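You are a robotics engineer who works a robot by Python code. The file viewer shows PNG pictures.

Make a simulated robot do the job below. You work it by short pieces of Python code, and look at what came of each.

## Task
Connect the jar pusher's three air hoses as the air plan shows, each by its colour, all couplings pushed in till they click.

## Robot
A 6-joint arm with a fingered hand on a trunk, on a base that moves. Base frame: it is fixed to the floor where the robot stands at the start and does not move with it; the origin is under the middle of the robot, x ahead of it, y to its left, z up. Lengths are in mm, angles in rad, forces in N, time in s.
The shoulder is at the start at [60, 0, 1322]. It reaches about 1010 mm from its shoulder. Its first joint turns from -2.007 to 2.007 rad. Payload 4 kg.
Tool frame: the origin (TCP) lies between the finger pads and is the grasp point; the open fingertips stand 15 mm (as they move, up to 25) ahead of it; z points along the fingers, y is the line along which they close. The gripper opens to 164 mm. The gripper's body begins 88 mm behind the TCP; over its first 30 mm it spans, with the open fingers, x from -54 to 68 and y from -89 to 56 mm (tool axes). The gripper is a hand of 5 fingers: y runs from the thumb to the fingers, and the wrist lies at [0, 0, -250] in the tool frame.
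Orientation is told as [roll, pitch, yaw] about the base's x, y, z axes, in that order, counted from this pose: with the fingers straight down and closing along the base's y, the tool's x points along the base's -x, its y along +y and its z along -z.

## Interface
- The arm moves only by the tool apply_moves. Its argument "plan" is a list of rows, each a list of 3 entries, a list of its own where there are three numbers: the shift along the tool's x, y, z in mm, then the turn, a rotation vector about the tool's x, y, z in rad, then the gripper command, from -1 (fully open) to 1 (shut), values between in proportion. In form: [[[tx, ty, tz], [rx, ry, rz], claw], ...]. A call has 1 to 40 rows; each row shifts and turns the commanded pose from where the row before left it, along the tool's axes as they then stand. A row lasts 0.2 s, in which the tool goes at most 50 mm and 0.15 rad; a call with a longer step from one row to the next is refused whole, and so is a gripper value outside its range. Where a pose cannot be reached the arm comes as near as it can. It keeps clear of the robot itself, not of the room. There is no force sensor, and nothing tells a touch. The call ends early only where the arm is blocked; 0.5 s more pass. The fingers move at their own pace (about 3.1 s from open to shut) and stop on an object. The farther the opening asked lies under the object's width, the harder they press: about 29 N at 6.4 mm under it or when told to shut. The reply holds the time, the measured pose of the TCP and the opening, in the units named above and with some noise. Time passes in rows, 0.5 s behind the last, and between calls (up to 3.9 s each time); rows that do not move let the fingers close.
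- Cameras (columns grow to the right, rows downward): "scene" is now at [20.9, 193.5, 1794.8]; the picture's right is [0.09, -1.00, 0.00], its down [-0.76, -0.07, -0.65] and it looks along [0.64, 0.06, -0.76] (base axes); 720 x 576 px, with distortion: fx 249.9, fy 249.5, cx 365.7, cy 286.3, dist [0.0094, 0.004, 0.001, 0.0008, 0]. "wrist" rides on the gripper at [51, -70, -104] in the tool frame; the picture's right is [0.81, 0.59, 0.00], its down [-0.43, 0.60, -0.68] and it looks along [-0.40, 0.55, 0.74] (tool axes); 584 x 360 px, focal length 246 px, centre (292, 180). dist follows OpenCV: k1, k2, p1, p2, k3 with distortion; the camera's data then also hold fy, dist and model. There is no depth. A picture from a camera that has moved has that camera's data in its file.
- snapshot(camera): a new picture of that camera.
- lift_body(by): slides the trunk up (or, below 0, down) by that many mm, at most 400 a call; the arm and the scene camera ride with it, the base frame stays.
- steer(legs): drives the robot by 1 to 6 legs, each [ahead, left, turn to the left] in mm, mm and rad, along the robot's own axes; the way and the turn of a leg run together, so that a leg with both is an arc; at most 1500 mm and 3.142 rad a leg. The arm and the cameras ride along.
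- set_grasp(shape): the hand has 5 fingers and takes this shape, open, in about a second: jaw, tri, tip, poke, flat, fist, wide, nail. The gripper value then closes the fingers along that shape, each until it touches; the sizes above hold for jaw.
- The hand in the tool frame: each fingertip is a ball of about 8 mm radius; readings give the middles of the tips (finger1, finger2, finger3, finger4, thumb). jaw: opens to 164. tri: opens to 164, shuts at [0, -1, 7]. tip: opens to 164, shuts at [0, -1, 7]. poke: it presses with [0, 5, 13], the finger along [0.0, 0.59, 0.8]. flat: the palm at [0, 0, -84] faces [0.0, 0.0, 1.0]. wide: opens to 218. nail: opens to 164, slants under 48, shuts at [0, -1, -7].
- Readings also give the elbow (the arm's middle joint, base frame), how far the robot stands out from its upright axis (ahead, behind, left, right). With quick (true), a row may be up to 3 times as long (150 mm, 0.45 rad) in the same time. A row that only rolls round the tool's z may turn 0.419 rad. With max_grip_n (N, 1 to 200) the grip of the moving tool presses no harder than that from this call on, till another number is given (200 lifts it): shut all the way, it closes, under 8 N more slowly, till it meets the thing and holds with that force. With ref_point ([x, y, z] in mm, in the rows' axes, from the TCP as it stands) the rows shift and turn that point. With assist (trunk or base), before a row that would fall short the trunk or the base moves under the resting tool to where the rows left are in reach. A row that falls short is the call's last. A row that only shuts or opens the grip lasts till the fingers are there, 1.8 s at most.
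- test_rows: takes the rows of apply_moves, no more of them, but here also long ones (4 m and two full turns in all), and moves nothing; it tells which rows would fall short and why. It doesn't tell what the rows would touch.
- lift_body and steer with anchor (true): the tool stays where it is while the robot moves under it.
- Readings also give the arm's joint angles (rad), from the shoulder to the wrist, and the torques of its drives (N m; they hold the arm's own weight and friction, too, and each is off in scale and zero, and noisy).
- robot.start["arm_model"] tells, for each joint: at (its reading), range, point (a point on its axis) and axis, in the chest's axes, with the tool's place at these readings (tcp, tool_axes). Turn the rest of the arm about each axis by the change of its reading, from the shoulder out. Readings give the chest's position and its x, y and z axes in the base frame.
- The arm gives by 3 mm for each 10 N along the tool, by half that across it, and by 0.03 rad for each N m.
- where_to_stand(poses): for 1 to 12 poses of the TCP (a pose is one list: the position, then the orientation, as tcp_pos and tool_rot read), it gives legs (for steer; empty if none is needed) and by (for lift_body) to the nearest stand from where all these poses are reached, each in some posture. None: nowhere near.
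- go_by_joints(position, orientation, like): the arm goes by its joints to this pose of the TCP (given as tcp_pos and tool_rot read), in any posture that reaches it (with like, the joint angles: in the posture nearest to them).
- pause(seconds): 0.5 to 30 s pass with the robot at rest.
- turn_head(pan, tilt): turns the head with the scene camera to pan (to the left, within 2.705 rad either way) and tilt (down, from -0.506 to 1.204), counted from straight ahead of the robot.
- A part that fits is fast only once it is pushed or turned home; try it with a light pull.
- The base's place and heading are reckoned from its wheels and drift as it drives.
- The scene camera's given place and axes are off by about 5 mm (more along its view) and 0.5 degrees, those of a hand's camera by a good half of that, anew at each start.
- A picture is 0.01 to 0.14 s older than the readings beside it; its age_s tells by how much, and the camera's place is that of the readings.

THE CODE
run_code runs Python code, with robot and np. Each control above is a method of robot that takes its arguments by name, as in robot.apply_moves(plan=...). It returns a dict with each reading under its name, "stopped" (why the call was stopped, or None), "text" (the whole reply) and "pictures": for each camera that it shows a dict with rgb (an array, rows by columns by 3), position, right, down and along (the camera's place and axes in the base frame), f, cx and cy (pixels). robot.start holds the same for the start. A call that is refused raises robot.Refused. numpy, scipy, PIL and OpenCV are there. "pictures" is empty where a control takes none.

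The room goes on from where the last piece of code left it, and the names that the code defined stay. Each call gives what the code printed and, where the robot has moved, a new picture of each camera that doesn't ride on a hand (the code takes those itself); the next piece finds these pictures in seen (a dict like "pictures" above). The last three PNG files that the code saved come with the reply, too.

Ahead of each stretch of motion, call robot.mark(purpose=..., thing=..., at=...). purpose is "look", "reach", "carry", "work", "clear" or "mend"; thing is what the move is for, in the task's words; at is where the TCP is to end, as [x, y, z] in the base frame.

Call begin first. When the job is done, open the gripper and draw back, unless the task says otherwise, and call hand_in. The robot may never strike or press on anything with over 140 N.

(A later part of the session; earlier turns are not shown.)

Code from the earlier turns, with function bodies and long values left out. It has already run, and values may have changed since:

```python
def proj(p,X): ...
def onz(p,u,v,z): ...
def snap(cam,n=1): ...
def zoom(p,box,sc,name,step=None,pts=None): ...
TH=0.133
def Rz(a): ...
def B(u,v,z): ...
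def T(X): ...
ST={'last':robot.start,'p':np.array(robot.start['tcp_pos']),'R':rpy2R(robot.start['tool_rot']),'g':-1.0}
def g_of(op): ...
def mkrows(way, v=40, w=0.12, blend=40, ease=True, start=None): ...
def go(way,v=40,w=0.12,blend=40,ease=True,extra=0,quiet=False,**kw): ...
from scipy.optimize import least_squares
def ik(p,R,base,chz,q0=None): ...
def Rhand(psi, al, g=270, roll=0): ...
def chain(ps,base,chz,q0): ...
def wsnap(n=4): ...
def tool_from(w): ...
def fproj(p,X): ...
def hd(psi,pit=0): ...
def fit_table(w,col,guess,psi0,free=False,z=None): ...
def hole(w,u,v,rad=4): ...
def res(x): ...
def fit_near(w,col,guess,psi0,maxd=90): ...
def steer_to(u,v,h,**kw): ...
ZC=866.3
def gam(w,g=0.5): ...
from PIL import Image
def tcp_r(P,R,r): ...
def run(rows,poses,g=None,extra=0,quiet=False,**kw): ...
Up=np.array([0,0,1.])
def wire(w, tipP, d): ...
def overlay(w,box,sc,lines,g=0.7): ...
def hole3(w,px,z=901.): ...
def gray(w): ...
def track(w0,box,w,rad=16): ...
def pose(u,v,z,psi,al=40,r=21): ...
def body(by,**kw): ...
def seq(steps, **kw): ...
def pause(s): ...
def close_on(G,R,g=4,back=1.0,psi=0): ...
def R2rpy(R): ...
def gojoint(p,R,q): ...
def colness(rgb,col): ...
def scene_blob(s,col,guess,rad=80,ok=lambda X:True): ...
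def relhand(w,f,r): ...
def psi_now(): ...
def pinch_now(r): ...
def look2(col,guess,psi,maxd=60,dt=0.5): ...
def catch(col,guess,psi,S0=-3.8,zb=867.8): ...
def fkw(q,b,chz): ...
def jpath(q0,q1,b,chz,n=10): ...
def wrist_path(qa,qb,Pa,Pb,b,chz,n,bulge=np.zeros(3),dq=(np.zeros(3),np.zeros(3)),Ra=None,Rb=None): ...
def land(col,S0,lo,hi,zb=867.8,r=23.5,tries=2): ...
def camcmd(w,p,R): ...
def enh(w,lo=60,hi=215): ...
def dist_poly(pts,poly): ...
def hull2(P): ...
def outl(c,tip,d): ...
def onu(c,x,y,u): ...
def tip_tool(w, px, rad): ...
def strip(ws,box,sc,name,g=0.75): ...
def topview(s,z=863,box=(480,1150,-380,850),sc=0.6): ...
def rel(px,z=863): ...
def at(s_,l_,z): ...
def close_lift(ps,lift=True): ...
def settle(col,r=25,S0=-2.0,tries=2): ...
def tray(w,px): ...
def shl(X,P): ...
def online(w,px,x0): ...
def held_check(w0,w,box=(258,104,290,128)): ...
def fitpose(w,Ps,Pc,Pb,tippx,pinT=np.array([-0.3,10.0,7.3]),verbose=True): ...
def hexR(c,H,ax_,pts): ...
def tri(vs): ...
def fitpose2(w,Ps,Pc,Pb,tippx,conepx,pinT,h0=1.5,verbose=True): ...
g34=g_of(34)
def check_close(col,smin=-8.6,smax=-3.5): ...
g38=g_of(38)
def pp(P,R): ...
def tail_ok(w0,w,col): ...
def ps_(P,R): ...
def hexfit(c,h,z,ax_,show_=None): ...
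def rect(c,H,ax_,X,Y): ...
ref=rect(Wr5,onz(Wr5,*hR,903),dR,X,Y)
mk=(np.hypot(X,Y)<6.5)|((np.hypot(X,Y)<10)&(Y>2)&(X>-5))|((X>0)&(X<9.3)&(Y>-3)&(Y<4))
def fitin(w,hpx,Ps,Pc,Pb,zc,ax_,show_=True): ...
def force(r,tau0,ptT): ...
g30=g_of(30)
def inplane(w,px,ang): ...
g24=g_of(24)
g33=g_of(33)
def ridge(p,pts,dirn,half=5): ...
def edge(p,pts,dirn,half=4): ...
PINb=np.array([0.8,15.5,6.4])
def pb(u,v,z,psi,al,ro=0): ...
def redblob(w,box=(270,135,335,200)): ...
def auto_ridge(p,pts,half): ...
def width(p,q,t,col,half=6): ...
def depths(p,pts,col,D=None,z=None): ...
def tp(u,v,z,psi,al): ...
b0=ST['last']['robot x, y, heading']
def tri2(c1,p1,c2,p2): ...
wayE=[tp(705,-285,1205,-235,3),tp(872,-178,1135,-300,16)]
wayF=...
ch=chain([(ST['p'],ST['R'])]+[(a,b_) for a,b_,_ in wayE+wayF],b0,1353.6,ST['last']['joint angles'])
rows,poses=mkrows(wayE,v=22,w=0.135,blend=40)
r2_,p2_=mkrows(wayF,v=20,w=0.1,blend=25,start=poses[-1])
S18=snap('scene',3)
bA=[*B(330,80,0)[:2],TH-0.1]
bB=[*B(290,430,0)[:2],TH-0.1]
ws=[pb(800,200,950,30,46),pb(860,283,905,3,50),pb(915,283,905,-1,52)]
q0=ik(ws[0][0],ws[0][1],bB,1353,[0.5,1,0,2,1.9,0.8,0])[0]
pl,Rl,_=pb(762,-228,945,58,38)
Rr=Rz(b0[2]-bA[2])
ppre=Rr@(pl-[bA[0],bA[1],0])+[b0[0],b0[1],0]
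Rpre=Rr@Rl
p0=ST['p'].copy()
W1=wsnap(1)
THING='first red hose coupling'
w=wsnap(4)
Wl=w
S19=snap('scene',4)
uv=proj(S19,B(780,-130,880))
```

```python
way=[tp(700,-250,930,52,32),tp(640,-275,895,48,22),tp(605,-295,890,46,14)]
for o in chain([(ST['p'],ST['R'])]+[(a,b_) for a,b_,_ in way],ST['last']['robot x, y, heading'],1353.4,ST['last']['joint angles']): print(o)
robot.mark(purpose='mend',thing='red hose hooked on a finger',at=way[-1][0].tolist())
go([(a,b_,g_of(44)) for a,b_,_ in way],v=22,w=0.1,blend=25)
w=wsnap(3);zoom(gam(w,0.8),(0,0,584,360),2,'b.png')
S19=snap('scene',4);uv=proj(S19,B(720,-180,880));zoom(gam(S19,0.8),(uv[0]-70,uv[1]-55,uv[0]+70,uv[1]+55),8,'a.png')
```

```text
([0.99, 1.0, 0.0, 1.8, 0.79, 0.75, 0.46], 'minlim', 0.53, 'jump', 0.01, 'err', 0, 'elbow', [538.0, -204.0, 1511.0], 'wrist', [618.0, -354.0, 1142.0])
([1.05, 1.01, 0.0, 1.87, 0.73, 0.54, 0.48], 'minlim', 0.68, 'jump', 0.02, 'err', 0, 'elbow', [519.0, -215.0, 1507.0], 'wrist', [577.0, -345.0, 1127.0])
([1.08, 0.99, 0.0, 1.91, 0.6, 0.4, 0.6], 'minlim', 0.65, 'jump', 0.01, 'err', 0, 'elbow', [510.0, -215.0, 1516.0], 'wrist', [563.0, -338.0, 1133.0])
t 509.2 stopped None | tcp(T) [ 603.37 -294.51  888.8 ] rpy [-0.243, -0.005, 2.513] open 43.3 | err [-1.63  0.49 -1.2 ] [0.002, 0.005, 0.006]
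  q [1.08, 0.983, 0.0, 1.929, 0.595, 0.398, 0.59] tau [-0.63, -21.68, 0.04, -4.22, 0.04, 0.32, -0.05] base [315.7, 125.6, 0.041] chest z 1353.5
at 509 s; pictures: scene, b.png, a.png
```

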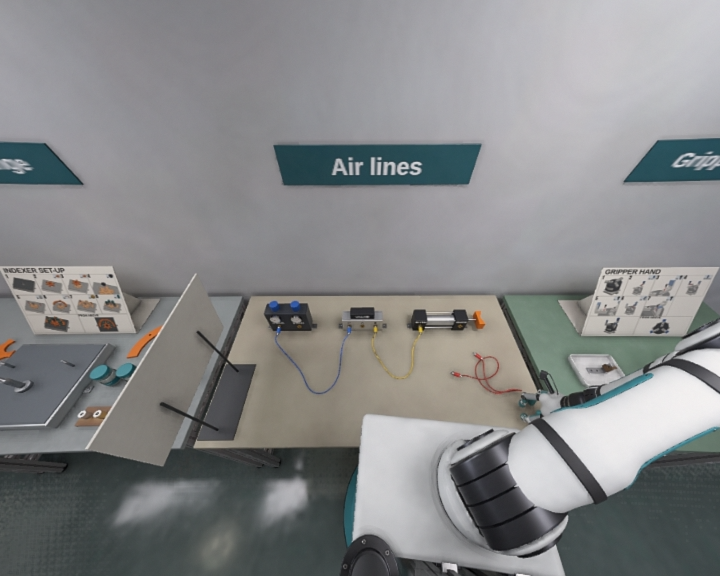

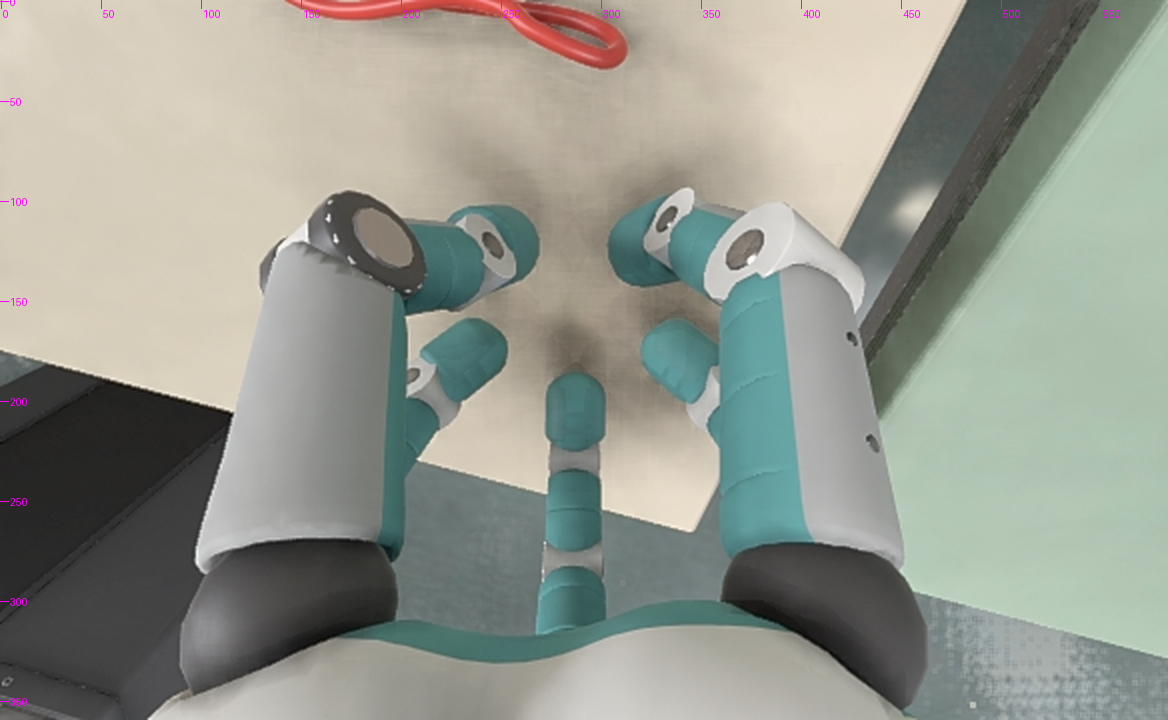

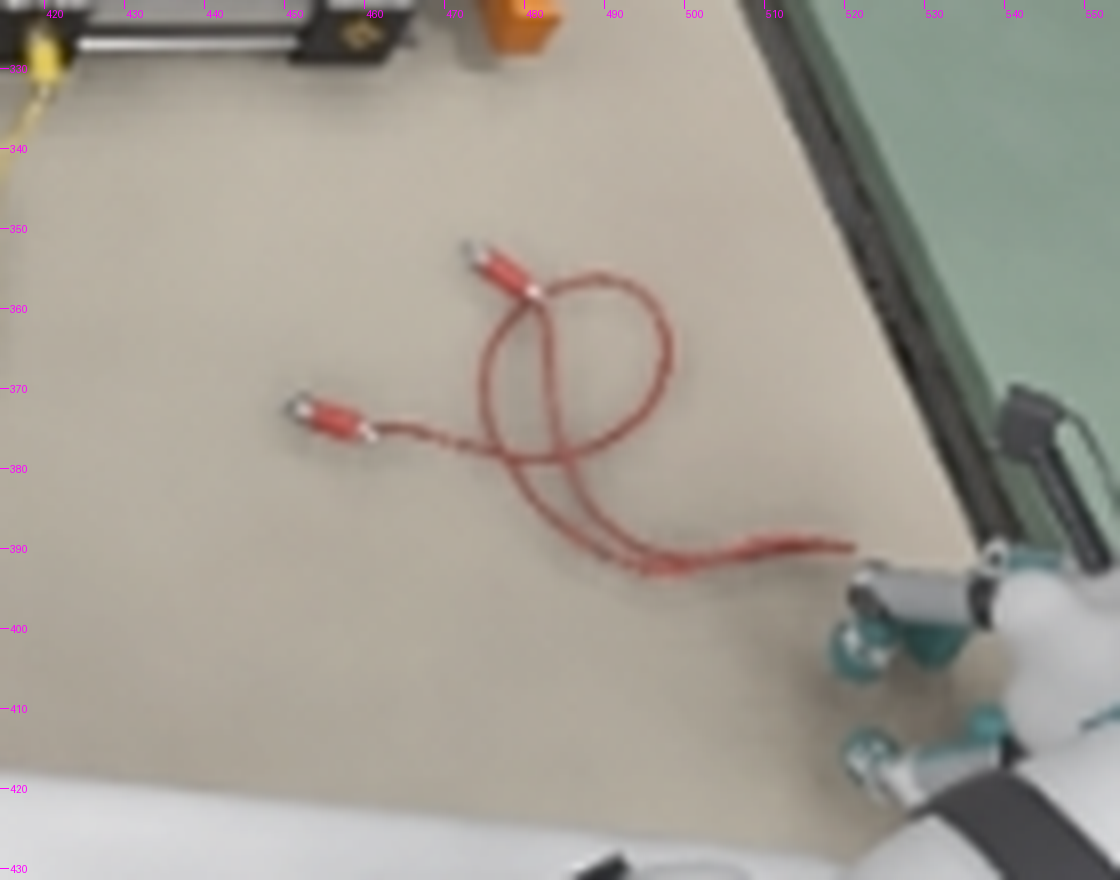

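```python
print('hairpin',T(tri2(w,(311,27),S19,(521-1.5,390))).round())
cf=camcmd(Wl,*tool_from(Wl));f=fit_near(Wl,'r',onz(Wl,316,95,ZC+1),52,30);print(T(f[0]),f[1:3],T(onz(Wl,310,69,ZC-1)))
ps=float(f[1]);rim=f[0]-hd(ps)*10.2;R=Rhand(ps,40)
robot.mark(purpose='reach',thing=THING,at=tcp_r(at(5,0,867.5),R,23).tolist())
go([tp(612,-300,975,46,18),tp(720,-270,985,50,32),(tcp_r(at(-6,0,905),R,26),R,g38),(tcp_r(at(4,0,886),R,26),R,g38)],v=30,w=0.1,blend=22,max_grip_n=6)
w=wsnap(3);Wh2=w;f=fit_table(w,'r',at(10.6,0,ZC),ps,z=867.5);print(T(f[0]),f[1:3],relhand(w,f,26))
Image.fromarray(overlay(w,(240,100,370,240),7,wire(w,f[0]+hd(f[1])*25.8,hd(f[1])))).save('a.png')
```

```text
hairpin [ 671. -288.  888.]
[ 809.02 -179.57  866.3 ] (np.float64(44.04680358156472), np.float64(8.9)) [ 825.1  -163.16  865.3 ]
t 513.2 stopped None | tcp(T) [ 809.68 -174.01  901.8 ] rpy [-0.697, -0.005, 2.48] open 38.5 | err [-3.23  1.8  -3.08] [0.002, 0.005, 0.007]
  q [0.777, 1.108, 0.0, 1.778, 1.21, 0.754, 0.382] tau [0.16, -23.51, 0.43, -4.33, 0.31, 0.9, -0.13] base [315.7, 125.6, 0.041] chest z 1353.5
[ 813.29 -181.57  867.5 ] (np.float64(55.028138390867724), np.float64(43.7)) (5.682587144796232, -8.426581181140136, 883.3350922854618)
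at 513 s; pictures: scene, a.png
```

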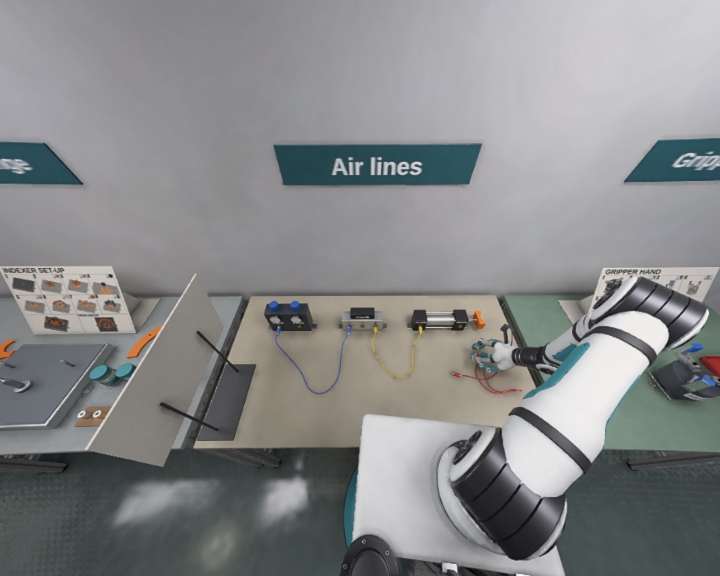

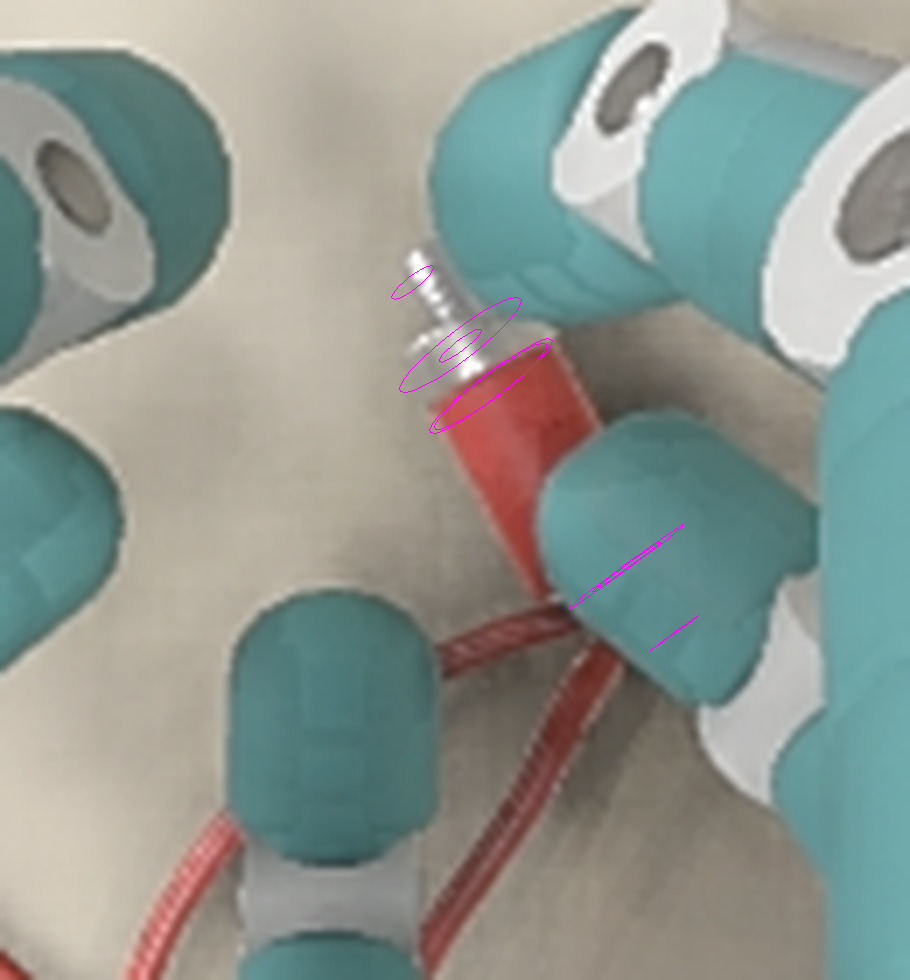

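```python
w=wsnap(4);Wh2=w
def fitlie(w,Ps,Pc,Pb,tippx,psi0,z=ZC):
    t0=onz(w,*tippx,z)
    def f(x):
        d=hd(x[2]);tip=t0+d*2.5+B(x[0],x[1],0);a,b_,cc=outl(w,tip,d)
        return np.r_[dist_poly(np.array(Ps),a) if len(Ps) else [],dist_poly(np.array(Pc),b_) if len(Pc) else [],dist_poly(np.array(Pb),cc) if len(Pb) else [],0.7*(fproj(w,tip-d*2.5)[0]-tippx)]
    s=least_squares(f,[0,0,psi0],jac=lambda x:np.stack([(f(x+e)-f(x-e))/(2*np.linalg.norm(e)) for e in np.diag([.1,.1,.3])],1));d=hd(s.x[2])
    return t0+d*2.5+B(s.x[0],s.x[1],0),float(s.x[2]),s.fun.round(1)
tip,ps,res=fitlie(w,[],[(296.5,151.5),(299,156)],[(302,160),(309,172),(316.3,184),(320,149.5),(325,158.5)],(300.3,138),45);print(T(tip),ps,res)
pm,Rm=tool_from(w);mid=pm+Rm@np.array([0,.809*26,7]);rimM=tip-hd(ps)*36.45;print('s',(mid-rimM)@hd(ps),'l',(rimM-mid)@hd(ps+90),'z',mid[2],'cmd-meas',T(ST['p']-pm))
rim=rimM;print('loop',[rel(p,862) for p in [(322,188.5),(312,190.5),(303,194),(272,217)]],'own hose',[rel(p,z) for p,z in [((327,194),866),((318,208),865),((308,226),864),((302,235),864)]])
Image.fromarray(overlay(w,(270,115,350,215),10,wire(w,tip,hd(ps)))).save('a.png')
```

```text
[ 830.3  -160.87  866.3 ] 48.63892562996942 [-0.4  0.1 -0.3 -0.3 -0.1 -0.7 -0.3 -0.  -0.6]
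s 3.8045920553253407 l -6.914400215676489 z 883.3350922854618 cmd-meas [ 0.98 -3.06  2.67]
loop [(np.float64(-3.2), np.float64(6.6)), (np.float64(-0.9), np.float64(13.7)), (np.float64(0.1), np.float64(20.9)), (np.float64(-3.1), np.float64(52.5))] own hose [(np.float64(-8.0), np.float64(4.2)), (np.float64(-13.4), np.float64(15.2)), (np.float64(-21.2), np.float64(29.1)), (np.float64(-25.0), np.float64(36.8))]
at 513 s; pictures: a.png
```

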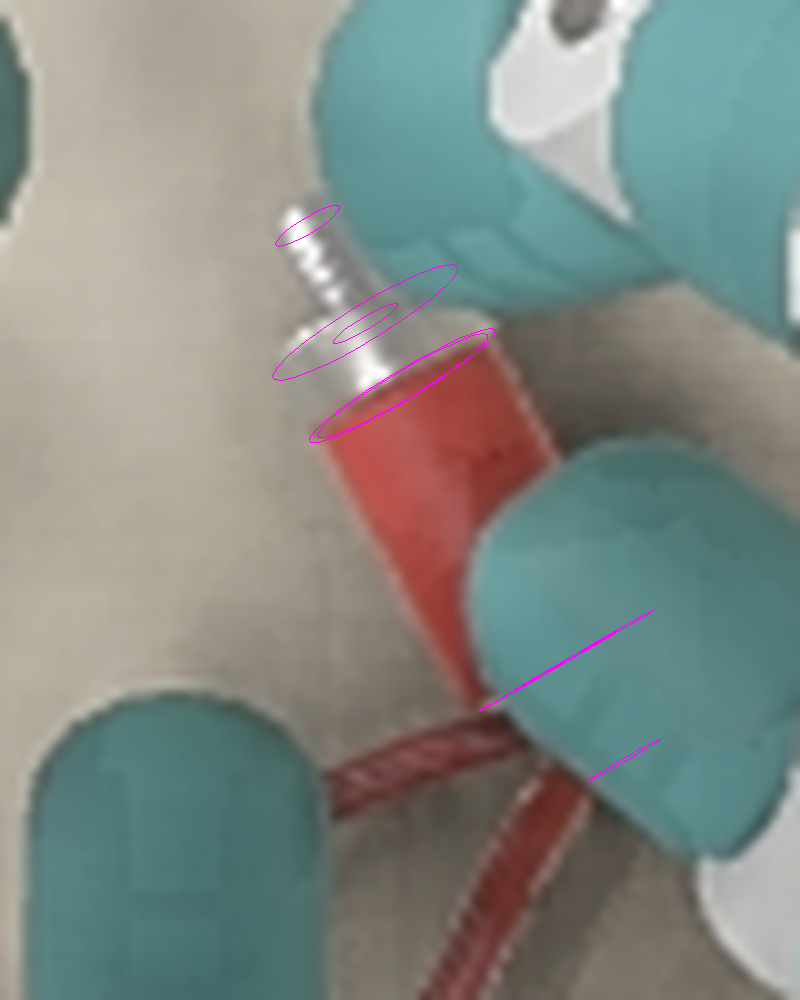

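```python
OFF=ST['p']-pm;OFF[:2]=OFF[:2];rim=rimM+[OFF[0],OFF[1],0];dz=2.2
R=Rhand(ps,40);ps0=ps
hinge=at(-4,0,ZC)
def onhinge(Hh,psi,z,s_=13,r_=23):
    Rr_=Rhand(psi,40);P=Hh+hd(psi)*s_;P[2]=z;return (tcp_r(P,Rr_,r_),Rr_,None)
fin=onhinge(hinge+hd(-8)*42,-6,869.3+dz)
robot.mark(purpose='work',thing='first red hose coupling, turn it in line with its hose',at=fin[0].tolist())
seq([(tcp_r(at(8,0,880+dz),R,27),R,g38),(tcp_r(at(9,0,872+dz),R,26),R,g34),(tcp_r(at(9,0,868.3+dz),R,24),R,g24),(tcp_r(at(9,0,867.6+dz),R,23),R,g24),(None,None,g24)],max_grip_n=6,quiet=True)
W1=wsnap(1);print(np.round(ST['last']['fingertips'],1).tolist(),ST['last']['joint torques'],redblob(W1))
if redblob(W1)[0]>250:
    go([onhinge(hinge+hd(20)*6,30,871+dz),onhinge(hinge+hd(5)*16,0,871+dz),fin],v=10,w=0.1,blend=3,max_grip_n=6)
w=wsnap(3);Wh2=w;g_=pinch_now(23)+hd(-6)*2;g_[2]=ZC;f=fit_table(w,'r',g_,-6);print(T(f[0]),f[1:3],relhand(w,f,23))
strip([W1,w],(245,100,365,260),5,'a.png')
```

```text
[[18.4, -5.7, 5.9], [12.9, 16.0, 7.3], [-13.9, 14.8, 6.8], [-17.5, -6.5, 5.5], [0.3, -19.0, 6.2]] [-0.02, -23.56, 0.46, -4.25, 0.35, 0.75, -0.12] (549, np.float64(299.2), np.float64(174.9))
t 518.1 stopped None | tcp(T) [ 865.18 -201.81  887.3 ] rpy [-0.691, 0.004, 1.604] open 23.0 | err [-3.59  0.7  -1.52] [-0.004, 0.007, 0.005]
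  q [0.592, 1.1, 0.0, 1.948, 2.491, 0.616, 0.084] tau [0.07, -21.74, 0.23, -3.47, 0.07, 1.03, -0.15] base [315.7, 125.6, 0.041] chest z 1353.5
[ 861.47 -199.08  866.3 ] (np.float64(-0.9454397163013397), np.float64(28.9)) (6.773628153021131, -0.46297473707085, 868.5047267845528)
at 518 s; pictures: scene, a.png
```

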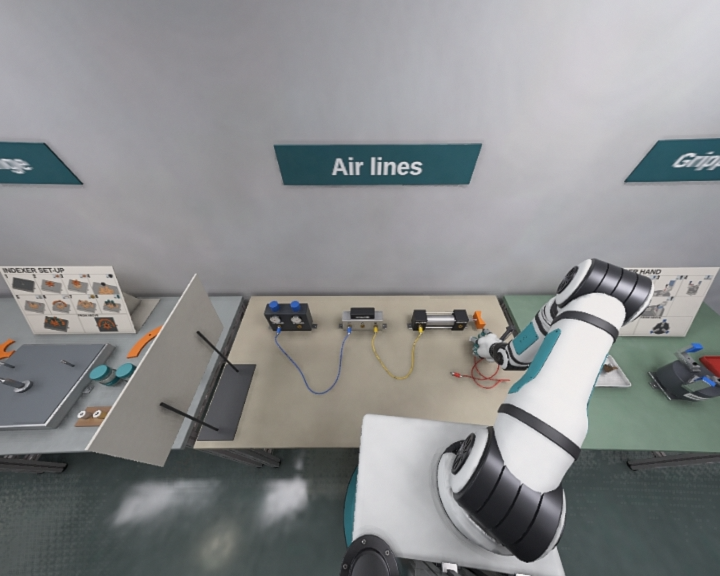

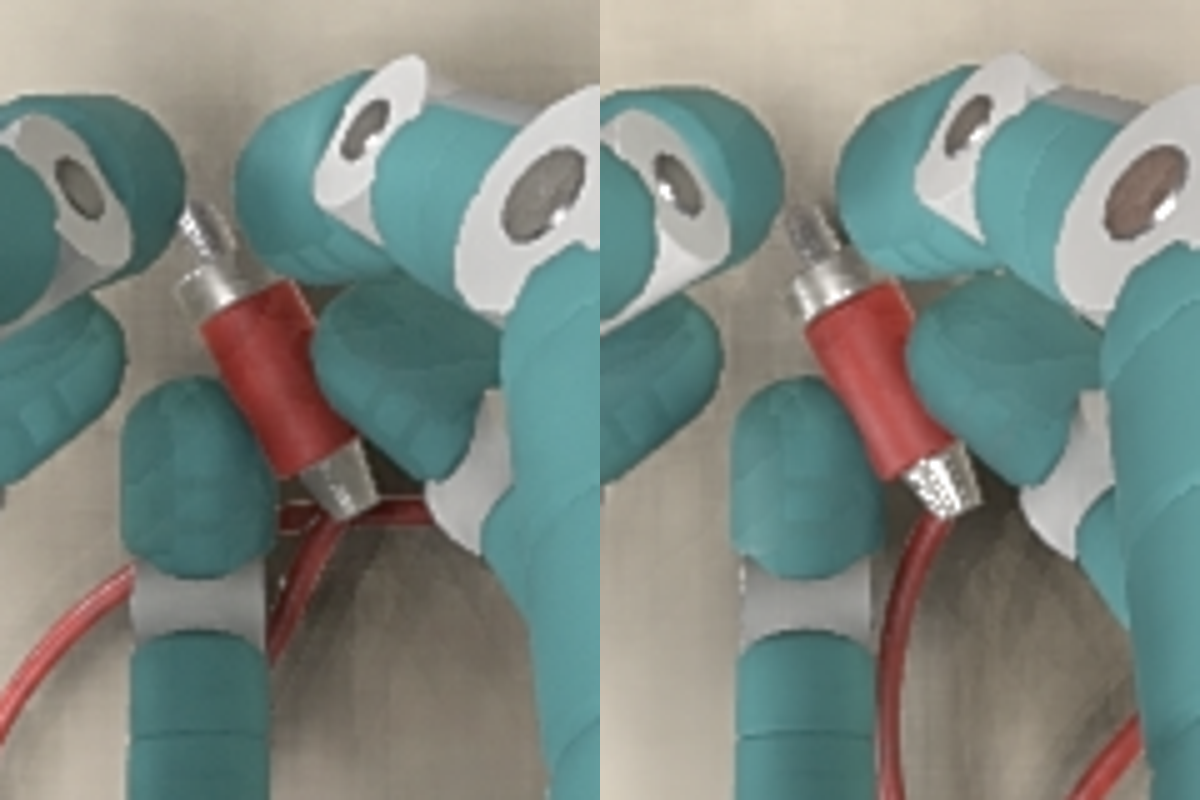

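```python
ps=float(f[1]);rim=f[0]-hd(ps)*10.2
pts=[(311.5,206),(308,212),(305.5,220),(303.7,230),(303,240),(303.3,250),(304,258)]
print('flat',[rel(p,864) for p in pts])
zoom(gam(w,0.7),(270,170,380,310),7,'a.png')
S20=snap('scene',4);uv=proj(S20,B(800,-180,880));zoom(gam(S20,0.8),(uv[0]-50,uv[1]-40,uv[0]+50,uv[1]+50),10,'b.png')
FP=fitpose2(w,[(282.3,143),(284.5,140.3),(289.5,141)],[(282.6,157),(285,163),(293,148.5)],[(286,166.5),(293,179),(300.5,193),(304.5,156.5),(307,162)],(286.5,144),np.array([315.5,200.5]),PINb)
```

```text
flat [(np.float64(-8.5), np.float64(6.1)), (np.float64(-10.7), np.float64(10.3)), (np.float64(-14.4), np.float64(14.6)), (np.float64(-19.4), np.float64(19.3)), (np.float64(-24.9), np.float64(23.4)), (np.float64(-30.7), np.float64(26.9)), (np.float64(-35.5), np.float64(29.4))]
{'tip': array([ 889. , -202.3,  863.3]), 'd': array([ 0.98, -0.02, -0.17]), 'head': np.float64(-1.0), 'pitch': np.float64(-9.9), 'ahead': np.float64(29.4), 'lat': np.float64(-0.7), 'h': np.float64(5.7), 'tipT': array([-2.33,  1.01, 32.47]), 'dT': array([-0.09, -0.64,  0.76]), 'res': array([-0.4, -0. , -0.2,  0.7,  1.2, -0.3, -0.5,  0.1,  0.4,  0.4,  0.8,
        0.3, -0.1])} cost 2.13
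at 518 s; pictures: a.png, b.png
```

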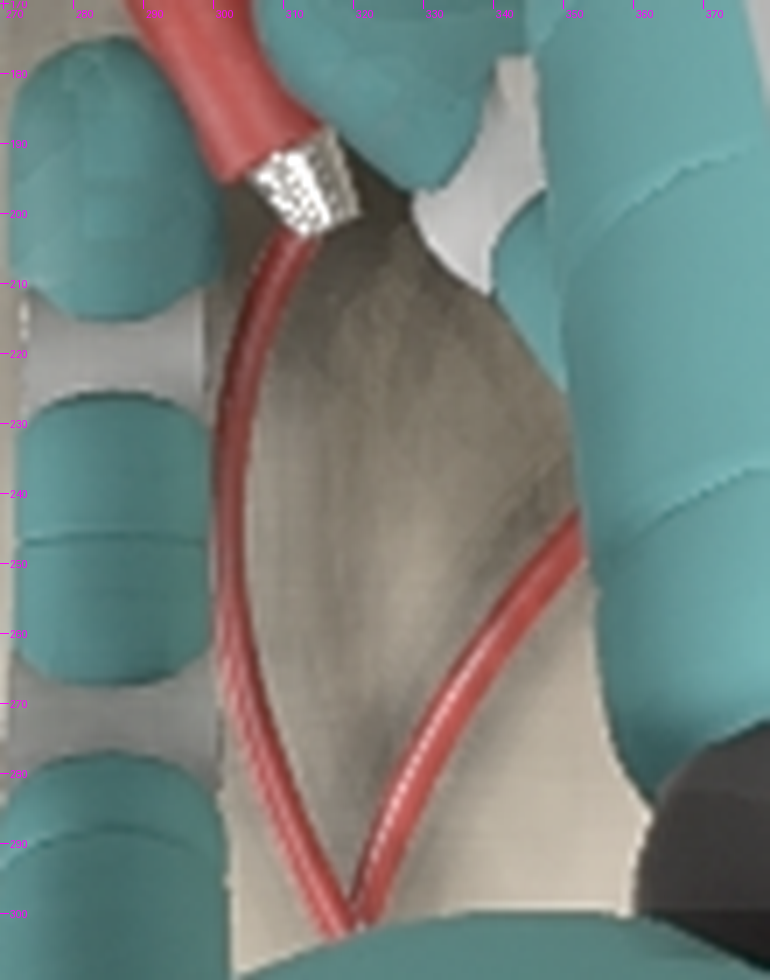

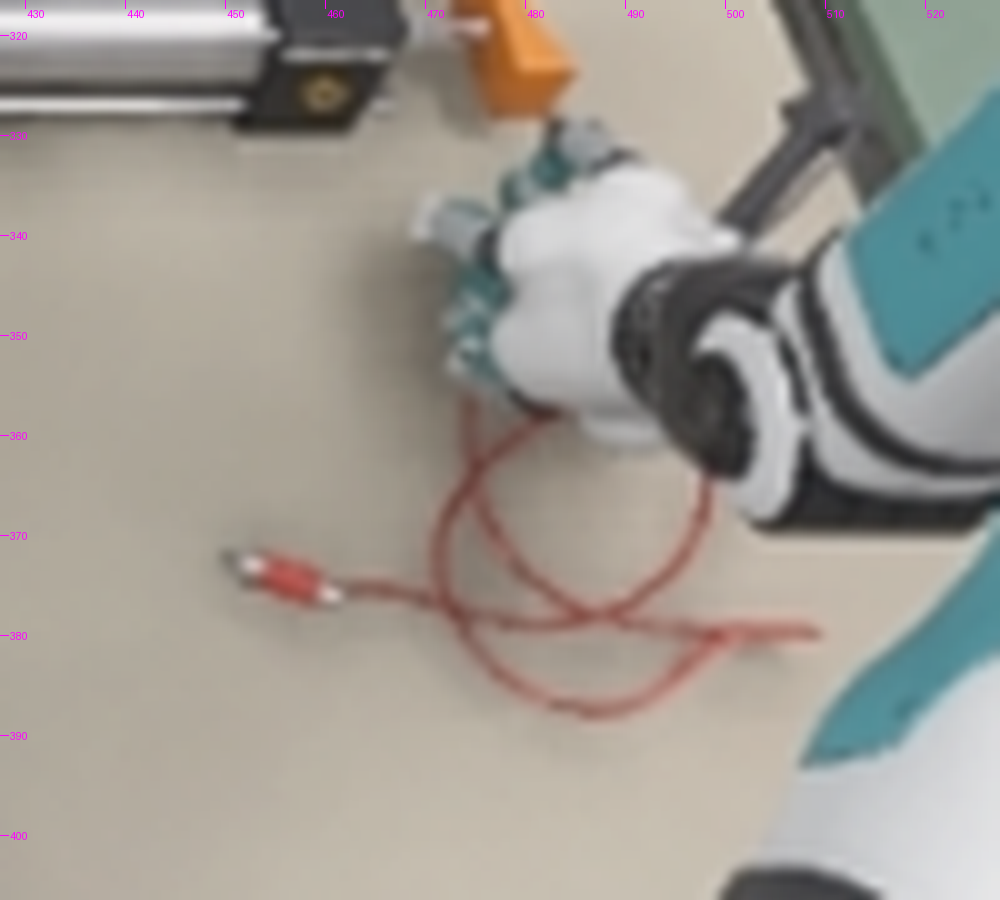

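```python
P0=pinch_now(23);R=ST['R'];g32=g_of(32);dd=hd(-3)
P1=P0-dd*4.6;P1[2]=870.2
robot.mark(purpose='reach',thing=THING,at=tcp_r(P1,R,23).tolist())
seq([(tcp_r(P0-Up*0.6,R,25),R,g33),(tcp_r(P0-Up*0.6-dd*1,R,25),R,g33),(tcp_r(P1+Up*0.5,R,25),R,g33)],max_grip_n=6,quiet=True)
W0=wsnap(2);f=fit_table(W0,'r',B(861.5,-199,ZC),-2);print(T(f[0]),f[1:3],relhand(W0,f,25),ST['last']['joint torques'])
s_,l_,z_=relhand(W0,f,25);P1=P1+dd*float(np.clip(2.8-s_,-3,3))+hd(87)*float(np.clip(l_,-2,2))
r=seq([(tcp_r(P1,R,24),R,g24),(tcp_r(P1-Up*0.4,R,23),R,g24),(None,None,g24)],max_grip_n=7)
w=wsnap(3);Wg0=w;f=fit_table(w,'r',f[0],-2);print(T(f[0]),f[1:3],relhand(w,f,23),np.round(r['fingertips'],1).tolist())
strip([W0,w],(255,115,345,225),7,'a.png')
print('BACK',T(onz(S20,460-1.5,326,901)).round())
```

```text
[ 854.57 -199.22  866.3 ] (np.float64(-2.4626237550473213), np.float64(21.8)) (9.52834350007188, 0.5594859405410888, 869.382501102538) [-0.23, -21.64, 0.39, -3.24, 0.06, 0.59, -0.09]
t 520.3 stopped None | tcp(T) [ 857.59 -198.98  885.5 ] rpy [-0.691, 0.004, 1.604] open 23.3 | err [-3.62  2.58 -1.62] [-0.004, 0.007, 0.005]
  q [0.602, 1.1, 0.0, 1.965, 2.494, 0.63, 0.066] tau [-0.38, -21.56, 0.44, -3.02, 0.0, 0.64, -0.09] base [315.7, 125.6, 0.041] chest z 1354.3
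[ 856.05 -197.54  866.3 ] (np.float64(-1.1116543797834646), np.float64(15.7)) (6.332342025620592, -0.035515792020583525, 869.3200152780694) [[18.7, -5.8, 7.7], [13.2, 15.9, 6.5], [-13.1, 16.3, 6.5], [-18.7, -5.7, 7.2], [0.5, -19.7, 6.4]]
BACK [ 932. -127.  901.]
at 520 s; pictures: scene, a.png
```

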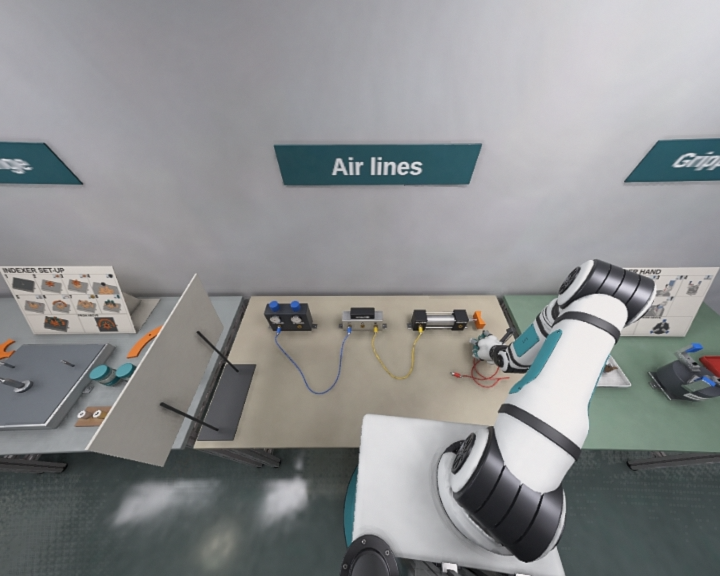

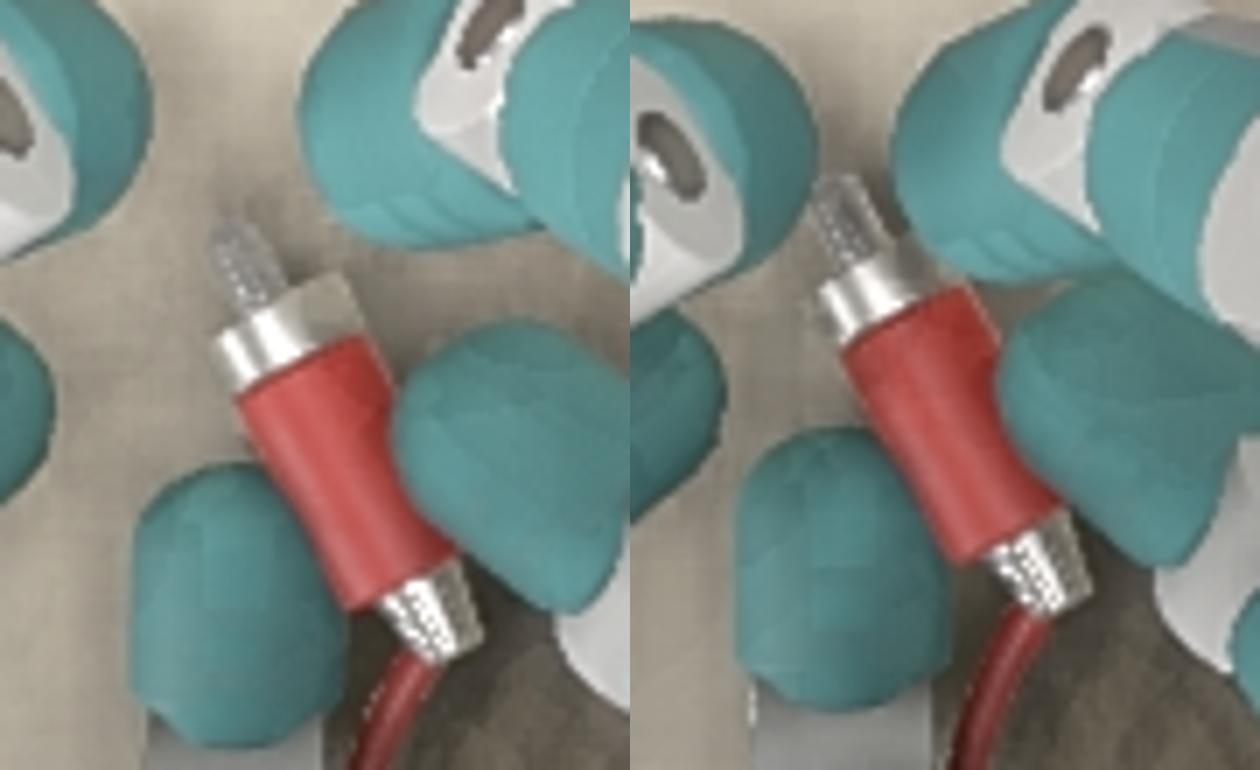

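```python
P0=pinch_now(23);g40=g_of(40);P1=P0-dd*3.6;P1[2]=870.4
seq([(tcp_r(P0+Up*1.2,R,27),R,g40),(tcp_r(P0+Up*1.5,R,28),R,g40),(tcp_r(P1+Up*1.2,R,28),R,g40),(tcp_r(P1+Up*0.8,R,26),R,g33),(tcp_r(P1,R,24),R,g24),(tcp_r(P1-Up*0.3,R,23),R,g24),(None,None,g24)],max_grip_n=7)
r=ST['last'];w=wsnap(3);f=fit_table(w,'r',f[0],-2);print(T(f[0]),f[1:3],relhand(w,f,23),np.round(r['fingertips'],1).tolist())
strip([Wg0,w],(255,115,345,225),7,'a.png');Wg0=w
```

```text
t 522.2 stopped None | tcp(T) [ 854.02 -200.02  885.9 ] rpy [-0.691, 0.004, 1.604] open 24.4 | err [-3.6   1.35 -1.52] [-0.004, 0.007, 0.005]
  q [0.607, 1.1, 0.0, 1.972, 2.492, 0.635, 0.061] tau [-0.12, -22.2, 0.24, -3.54, 0.13, 0.9, -0.1] base [315.7, 125.6, 0.041] chest z 1354.3
[ 854.97 -194.79  866.3 ] (np.float64(-4.775825756397381), np.float64(208.5)) (2.5919744153321105, 3.192548641732637, 869.3819487252065) [[9.1, -2.1, 1.9], [13.4, 12.3, 3.8], [-12.7, 12.0, 4.6], [-10.0, -3.1, 1.5], [0.5, -13.7, 3.1]]
at 523 s; pictures: scene, a.png
```

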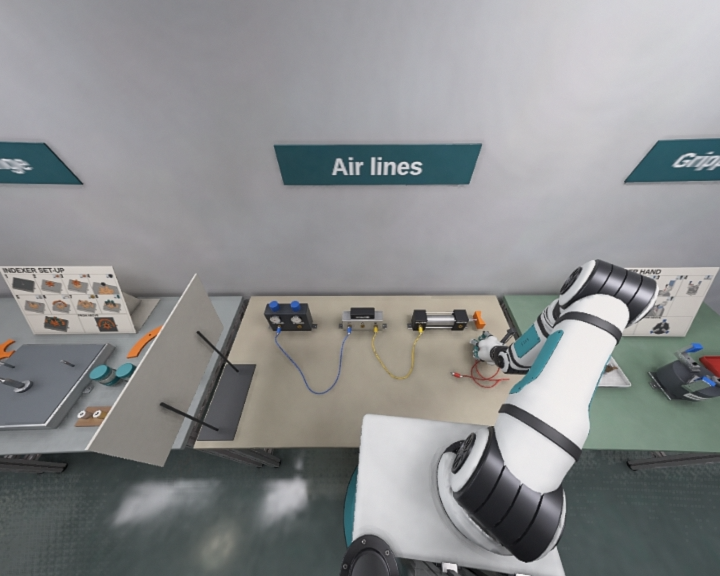

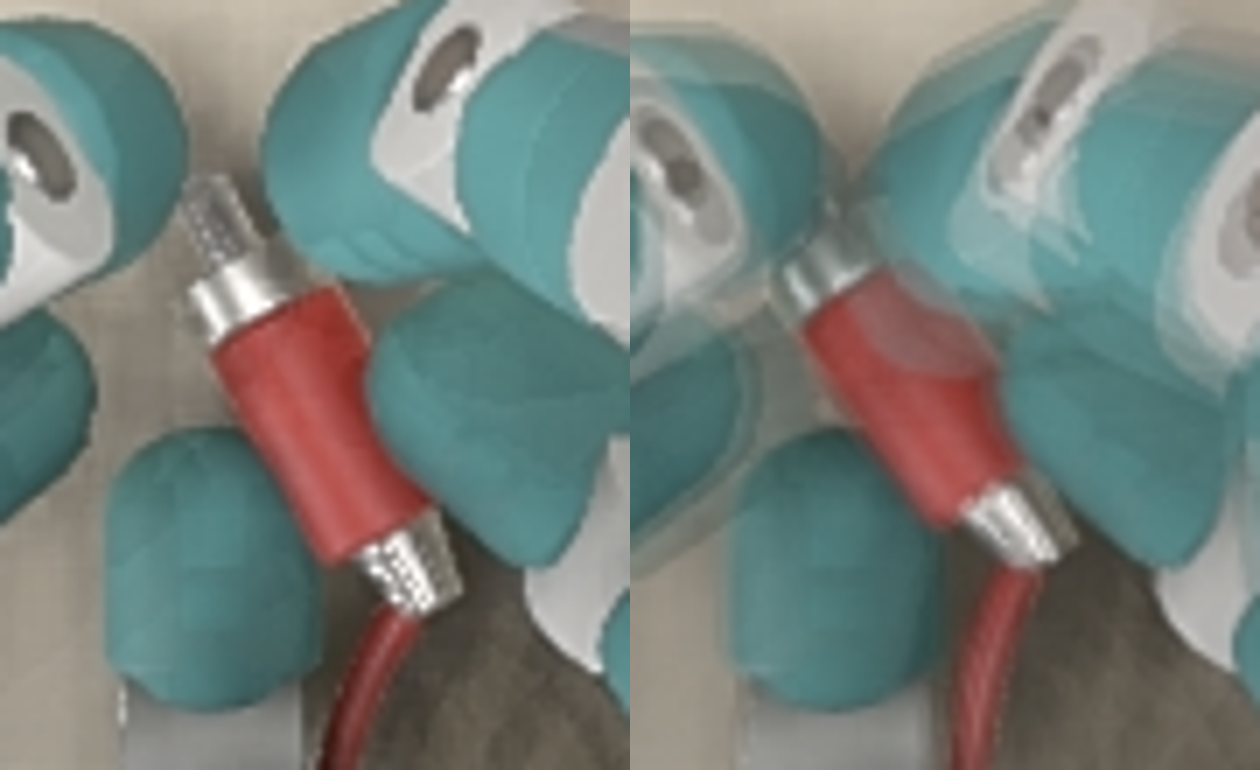

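```python
r=pause(0.5);w=wsnap(3);f=fit_table(w,'r',B(856,-197,ZC),0);print(T(f[0]),f[1:3],relhand(w,f,23),np.round(r['fingertips'],1).tolist(),psi_now())
strip([Wg0,w],(255,115,345,225),7,'a.png');Wg0=w
```

```text
t 523.3 stopped None | tcp(T) [ 854.02 -200.02  886.1 ] rpy [-0.691, 0.004, 1.604] open 23.9 | err [-3.6   1.35 -1.32] [-0.004, 0.007, 0.005]
  q [0.607, 1.098, 0.0, 1.972, 2.492, 0.634, 0.063] tau [-0.13, -20.86, 0.37, -3.59, 0.13, 0.78, -0.12] base [315.7, 125.6, 0.041] chest z 1354.3
[ 854.24 -196.74  866.3 ] (np.float64(4.954600166328213), np.float64(12.9)) (2.9811235693568405, -0.16669216732909575, 869.254953770936) [[18.0, -5.8, 6.6], [12.7, 17.5, 7.8], [-13.4, 17.4, 6.3], [-19.0, -6.1, 7.3], [0.1, -19.6, 6.7]] -6.000000000000001
at 523 s; pictures: scene, a.png
```

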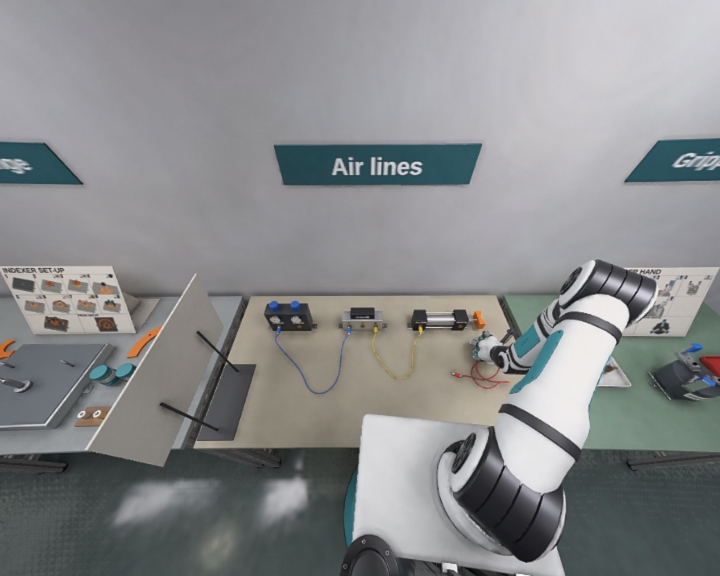

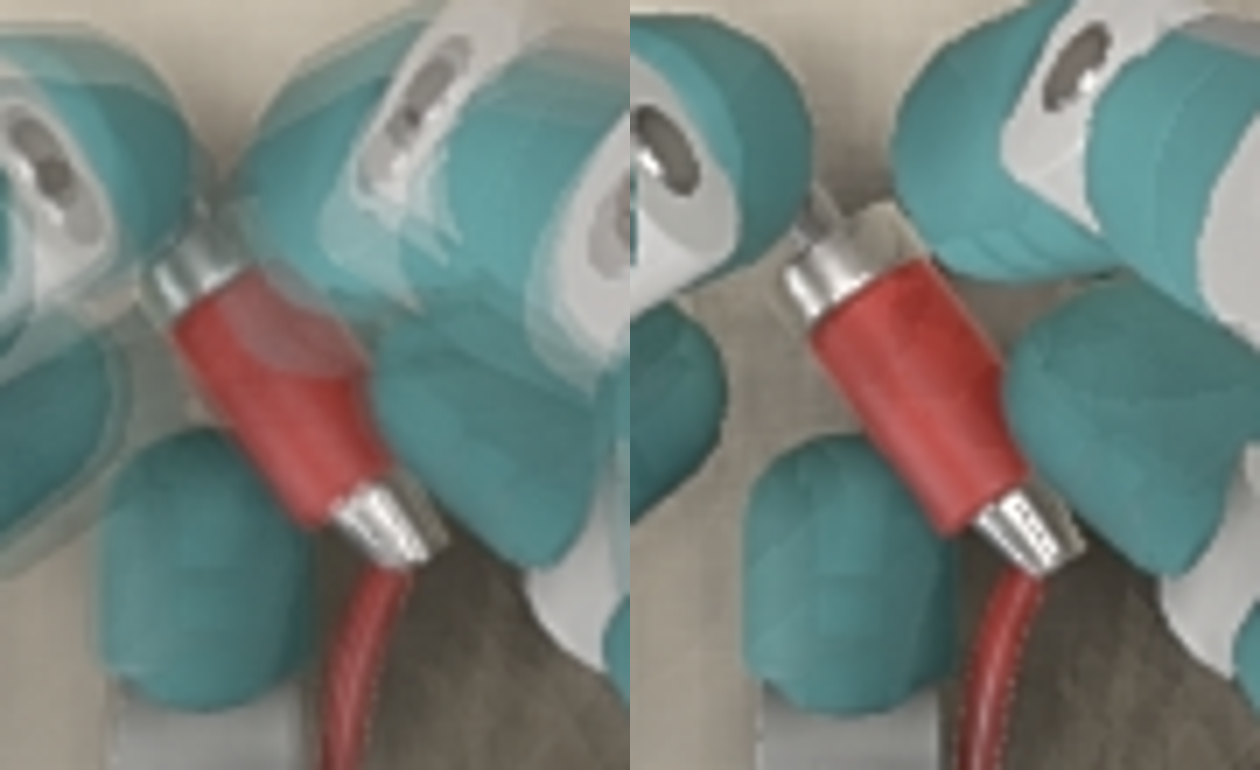

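```python
HB=B(931,-127,901)+B(3.6,-1.3,1.5);dK=hd(-1.2);LK=hd(88.8);P0=ST['p']+ST['R']@PINb
Rn=Rhand(-6,46);Pn=HB-dK*52+Up*3-LK*2
robot.mark(purpose='carry',thing='first red hose coupling to pusher port BACK',at=(Pn-Rn@PINb).tolist())
R1=Rhand(-6,42)
go([(P0+Up*5-R@PINb,R,None),(P0+Up*24+B(4,14,0)-R1@PINb,R1,None),(Pn-dK*6-Rn@PINb,Rn,None),(Pn-Rn@PINb,Rn,None)],v=11,w=0.06,blend=6,max_grip_n=7)
w=wsnap(4);WK1=w;print(np.round(ST['last']['fingertips'],1).tolist())
zoom(gam(w,0.7),(245,85,335,205),8,'a.png',step=5);zoom(gam(w,0.8),(0,0,584,360),2,'b.png')
```

```text
t 526.0 stopped None | tcp(T) [ 886.5  -125.36  918.4 ] rpy [-0.797, 0.001, 1.602] open 24.3 | err [-2.28  3.69 -2.7 ] [-0.001, 0.006, 0.003]
  q [0.428, 1.042, 0.0, 2.093, 2.723, 0.791, 0.002] tau [-0.11, -20.5, 0.34, -3.14, 0.06, 0.98, -0.05] base [315.7, 125.6, 0.041] chest z 1354.3
[[18.0, -5.8, 6.6], [12.9, 15.7, 5.3], [-11.6, 16.0, 7.2], [-19.0, -6.1, 7.3], [0.1, -19.6, 6.7]]
at 526 s; pictures: scene, a.png, b.png
```

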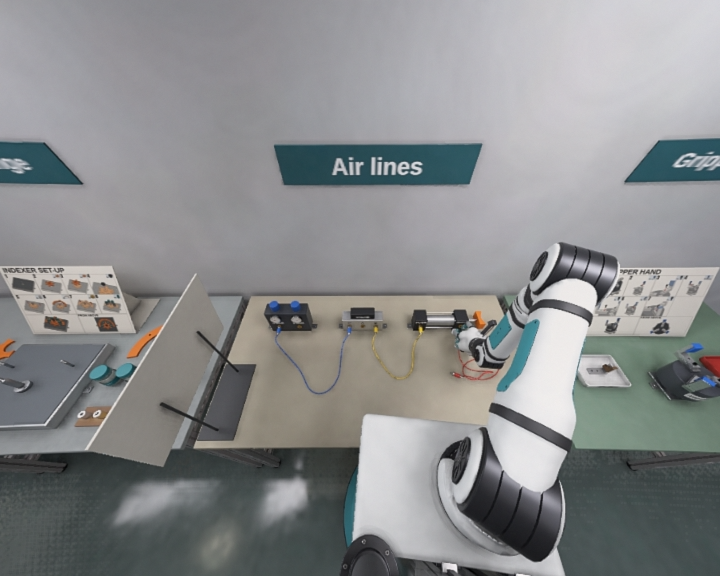

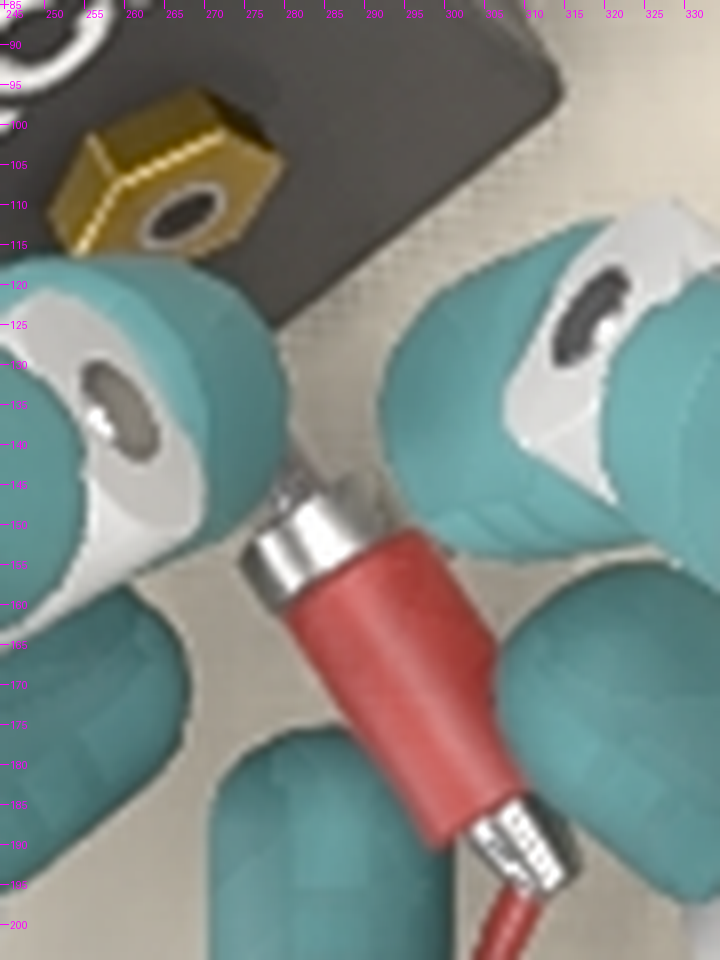

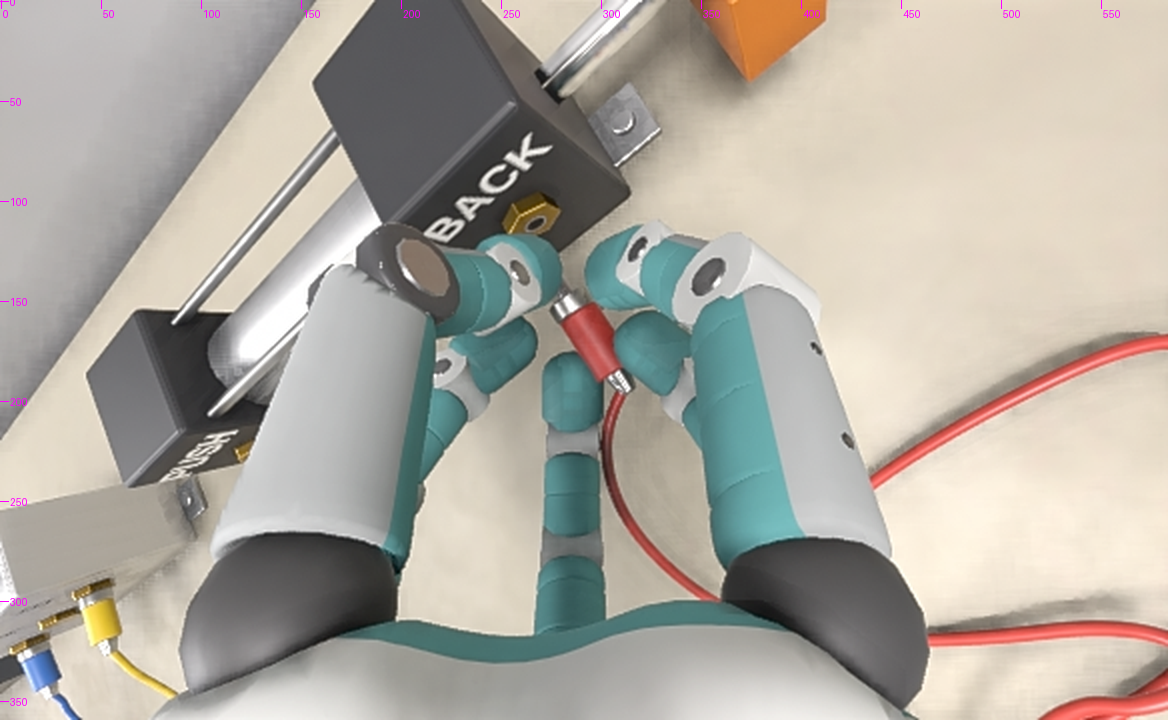

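```python
zoom(gam(WK1,0.75),(268,132,324,204),14,'a.png',step=2)
cK=camcmd(WK1,ST['p'],ST['R']);hK=hole(WK1,267.4,111.4,4);print(hK)
X,Y=np.meshgrid(np.linspace(12,-12,97),np.linspace(12,-12,97));mk2=mk&(Y>-4.5)
H=onz(cK,*hK,903)
def f_(x):
    im=rect(cK,H,dK,X*x[0]+x[1],Y*x[0]+x[2]);return ((im*x[3]+x[4]-ref)[mk2]).ravel()
s=least_squares(f_,[1,0,0,1,0],x_scale=[.02,.2,.2,.1,10]);zK=cK['position'][2]-(cK['position'][2]-903)/s.x[0];print(s.x.round(3),'z',zK)
print([T(onz(cK,*hK,z)).round(1).tolist() for z in (901,903,905)])
print('foot line',[T(onz(cK,*p,859.5+2.7)).round(1).tolist() for p in [(279.5,125),(297,111),(313,98.5)]])
```

```text
[267.44 111.54]
[ 0.97 -0.3   0.48  0.76  1.33] z 899.3681812716353
[[933.4, -129.9, 901.0], [932.3, -130.6, 903.0], [931.3, -131.3, 905.0]]
foot line [[938.4, -119.5, 862.2], [938.4, -137.8, 862.2], [938.2, -153.3, 862.2]]
at 526 s; pictures: a.png
```

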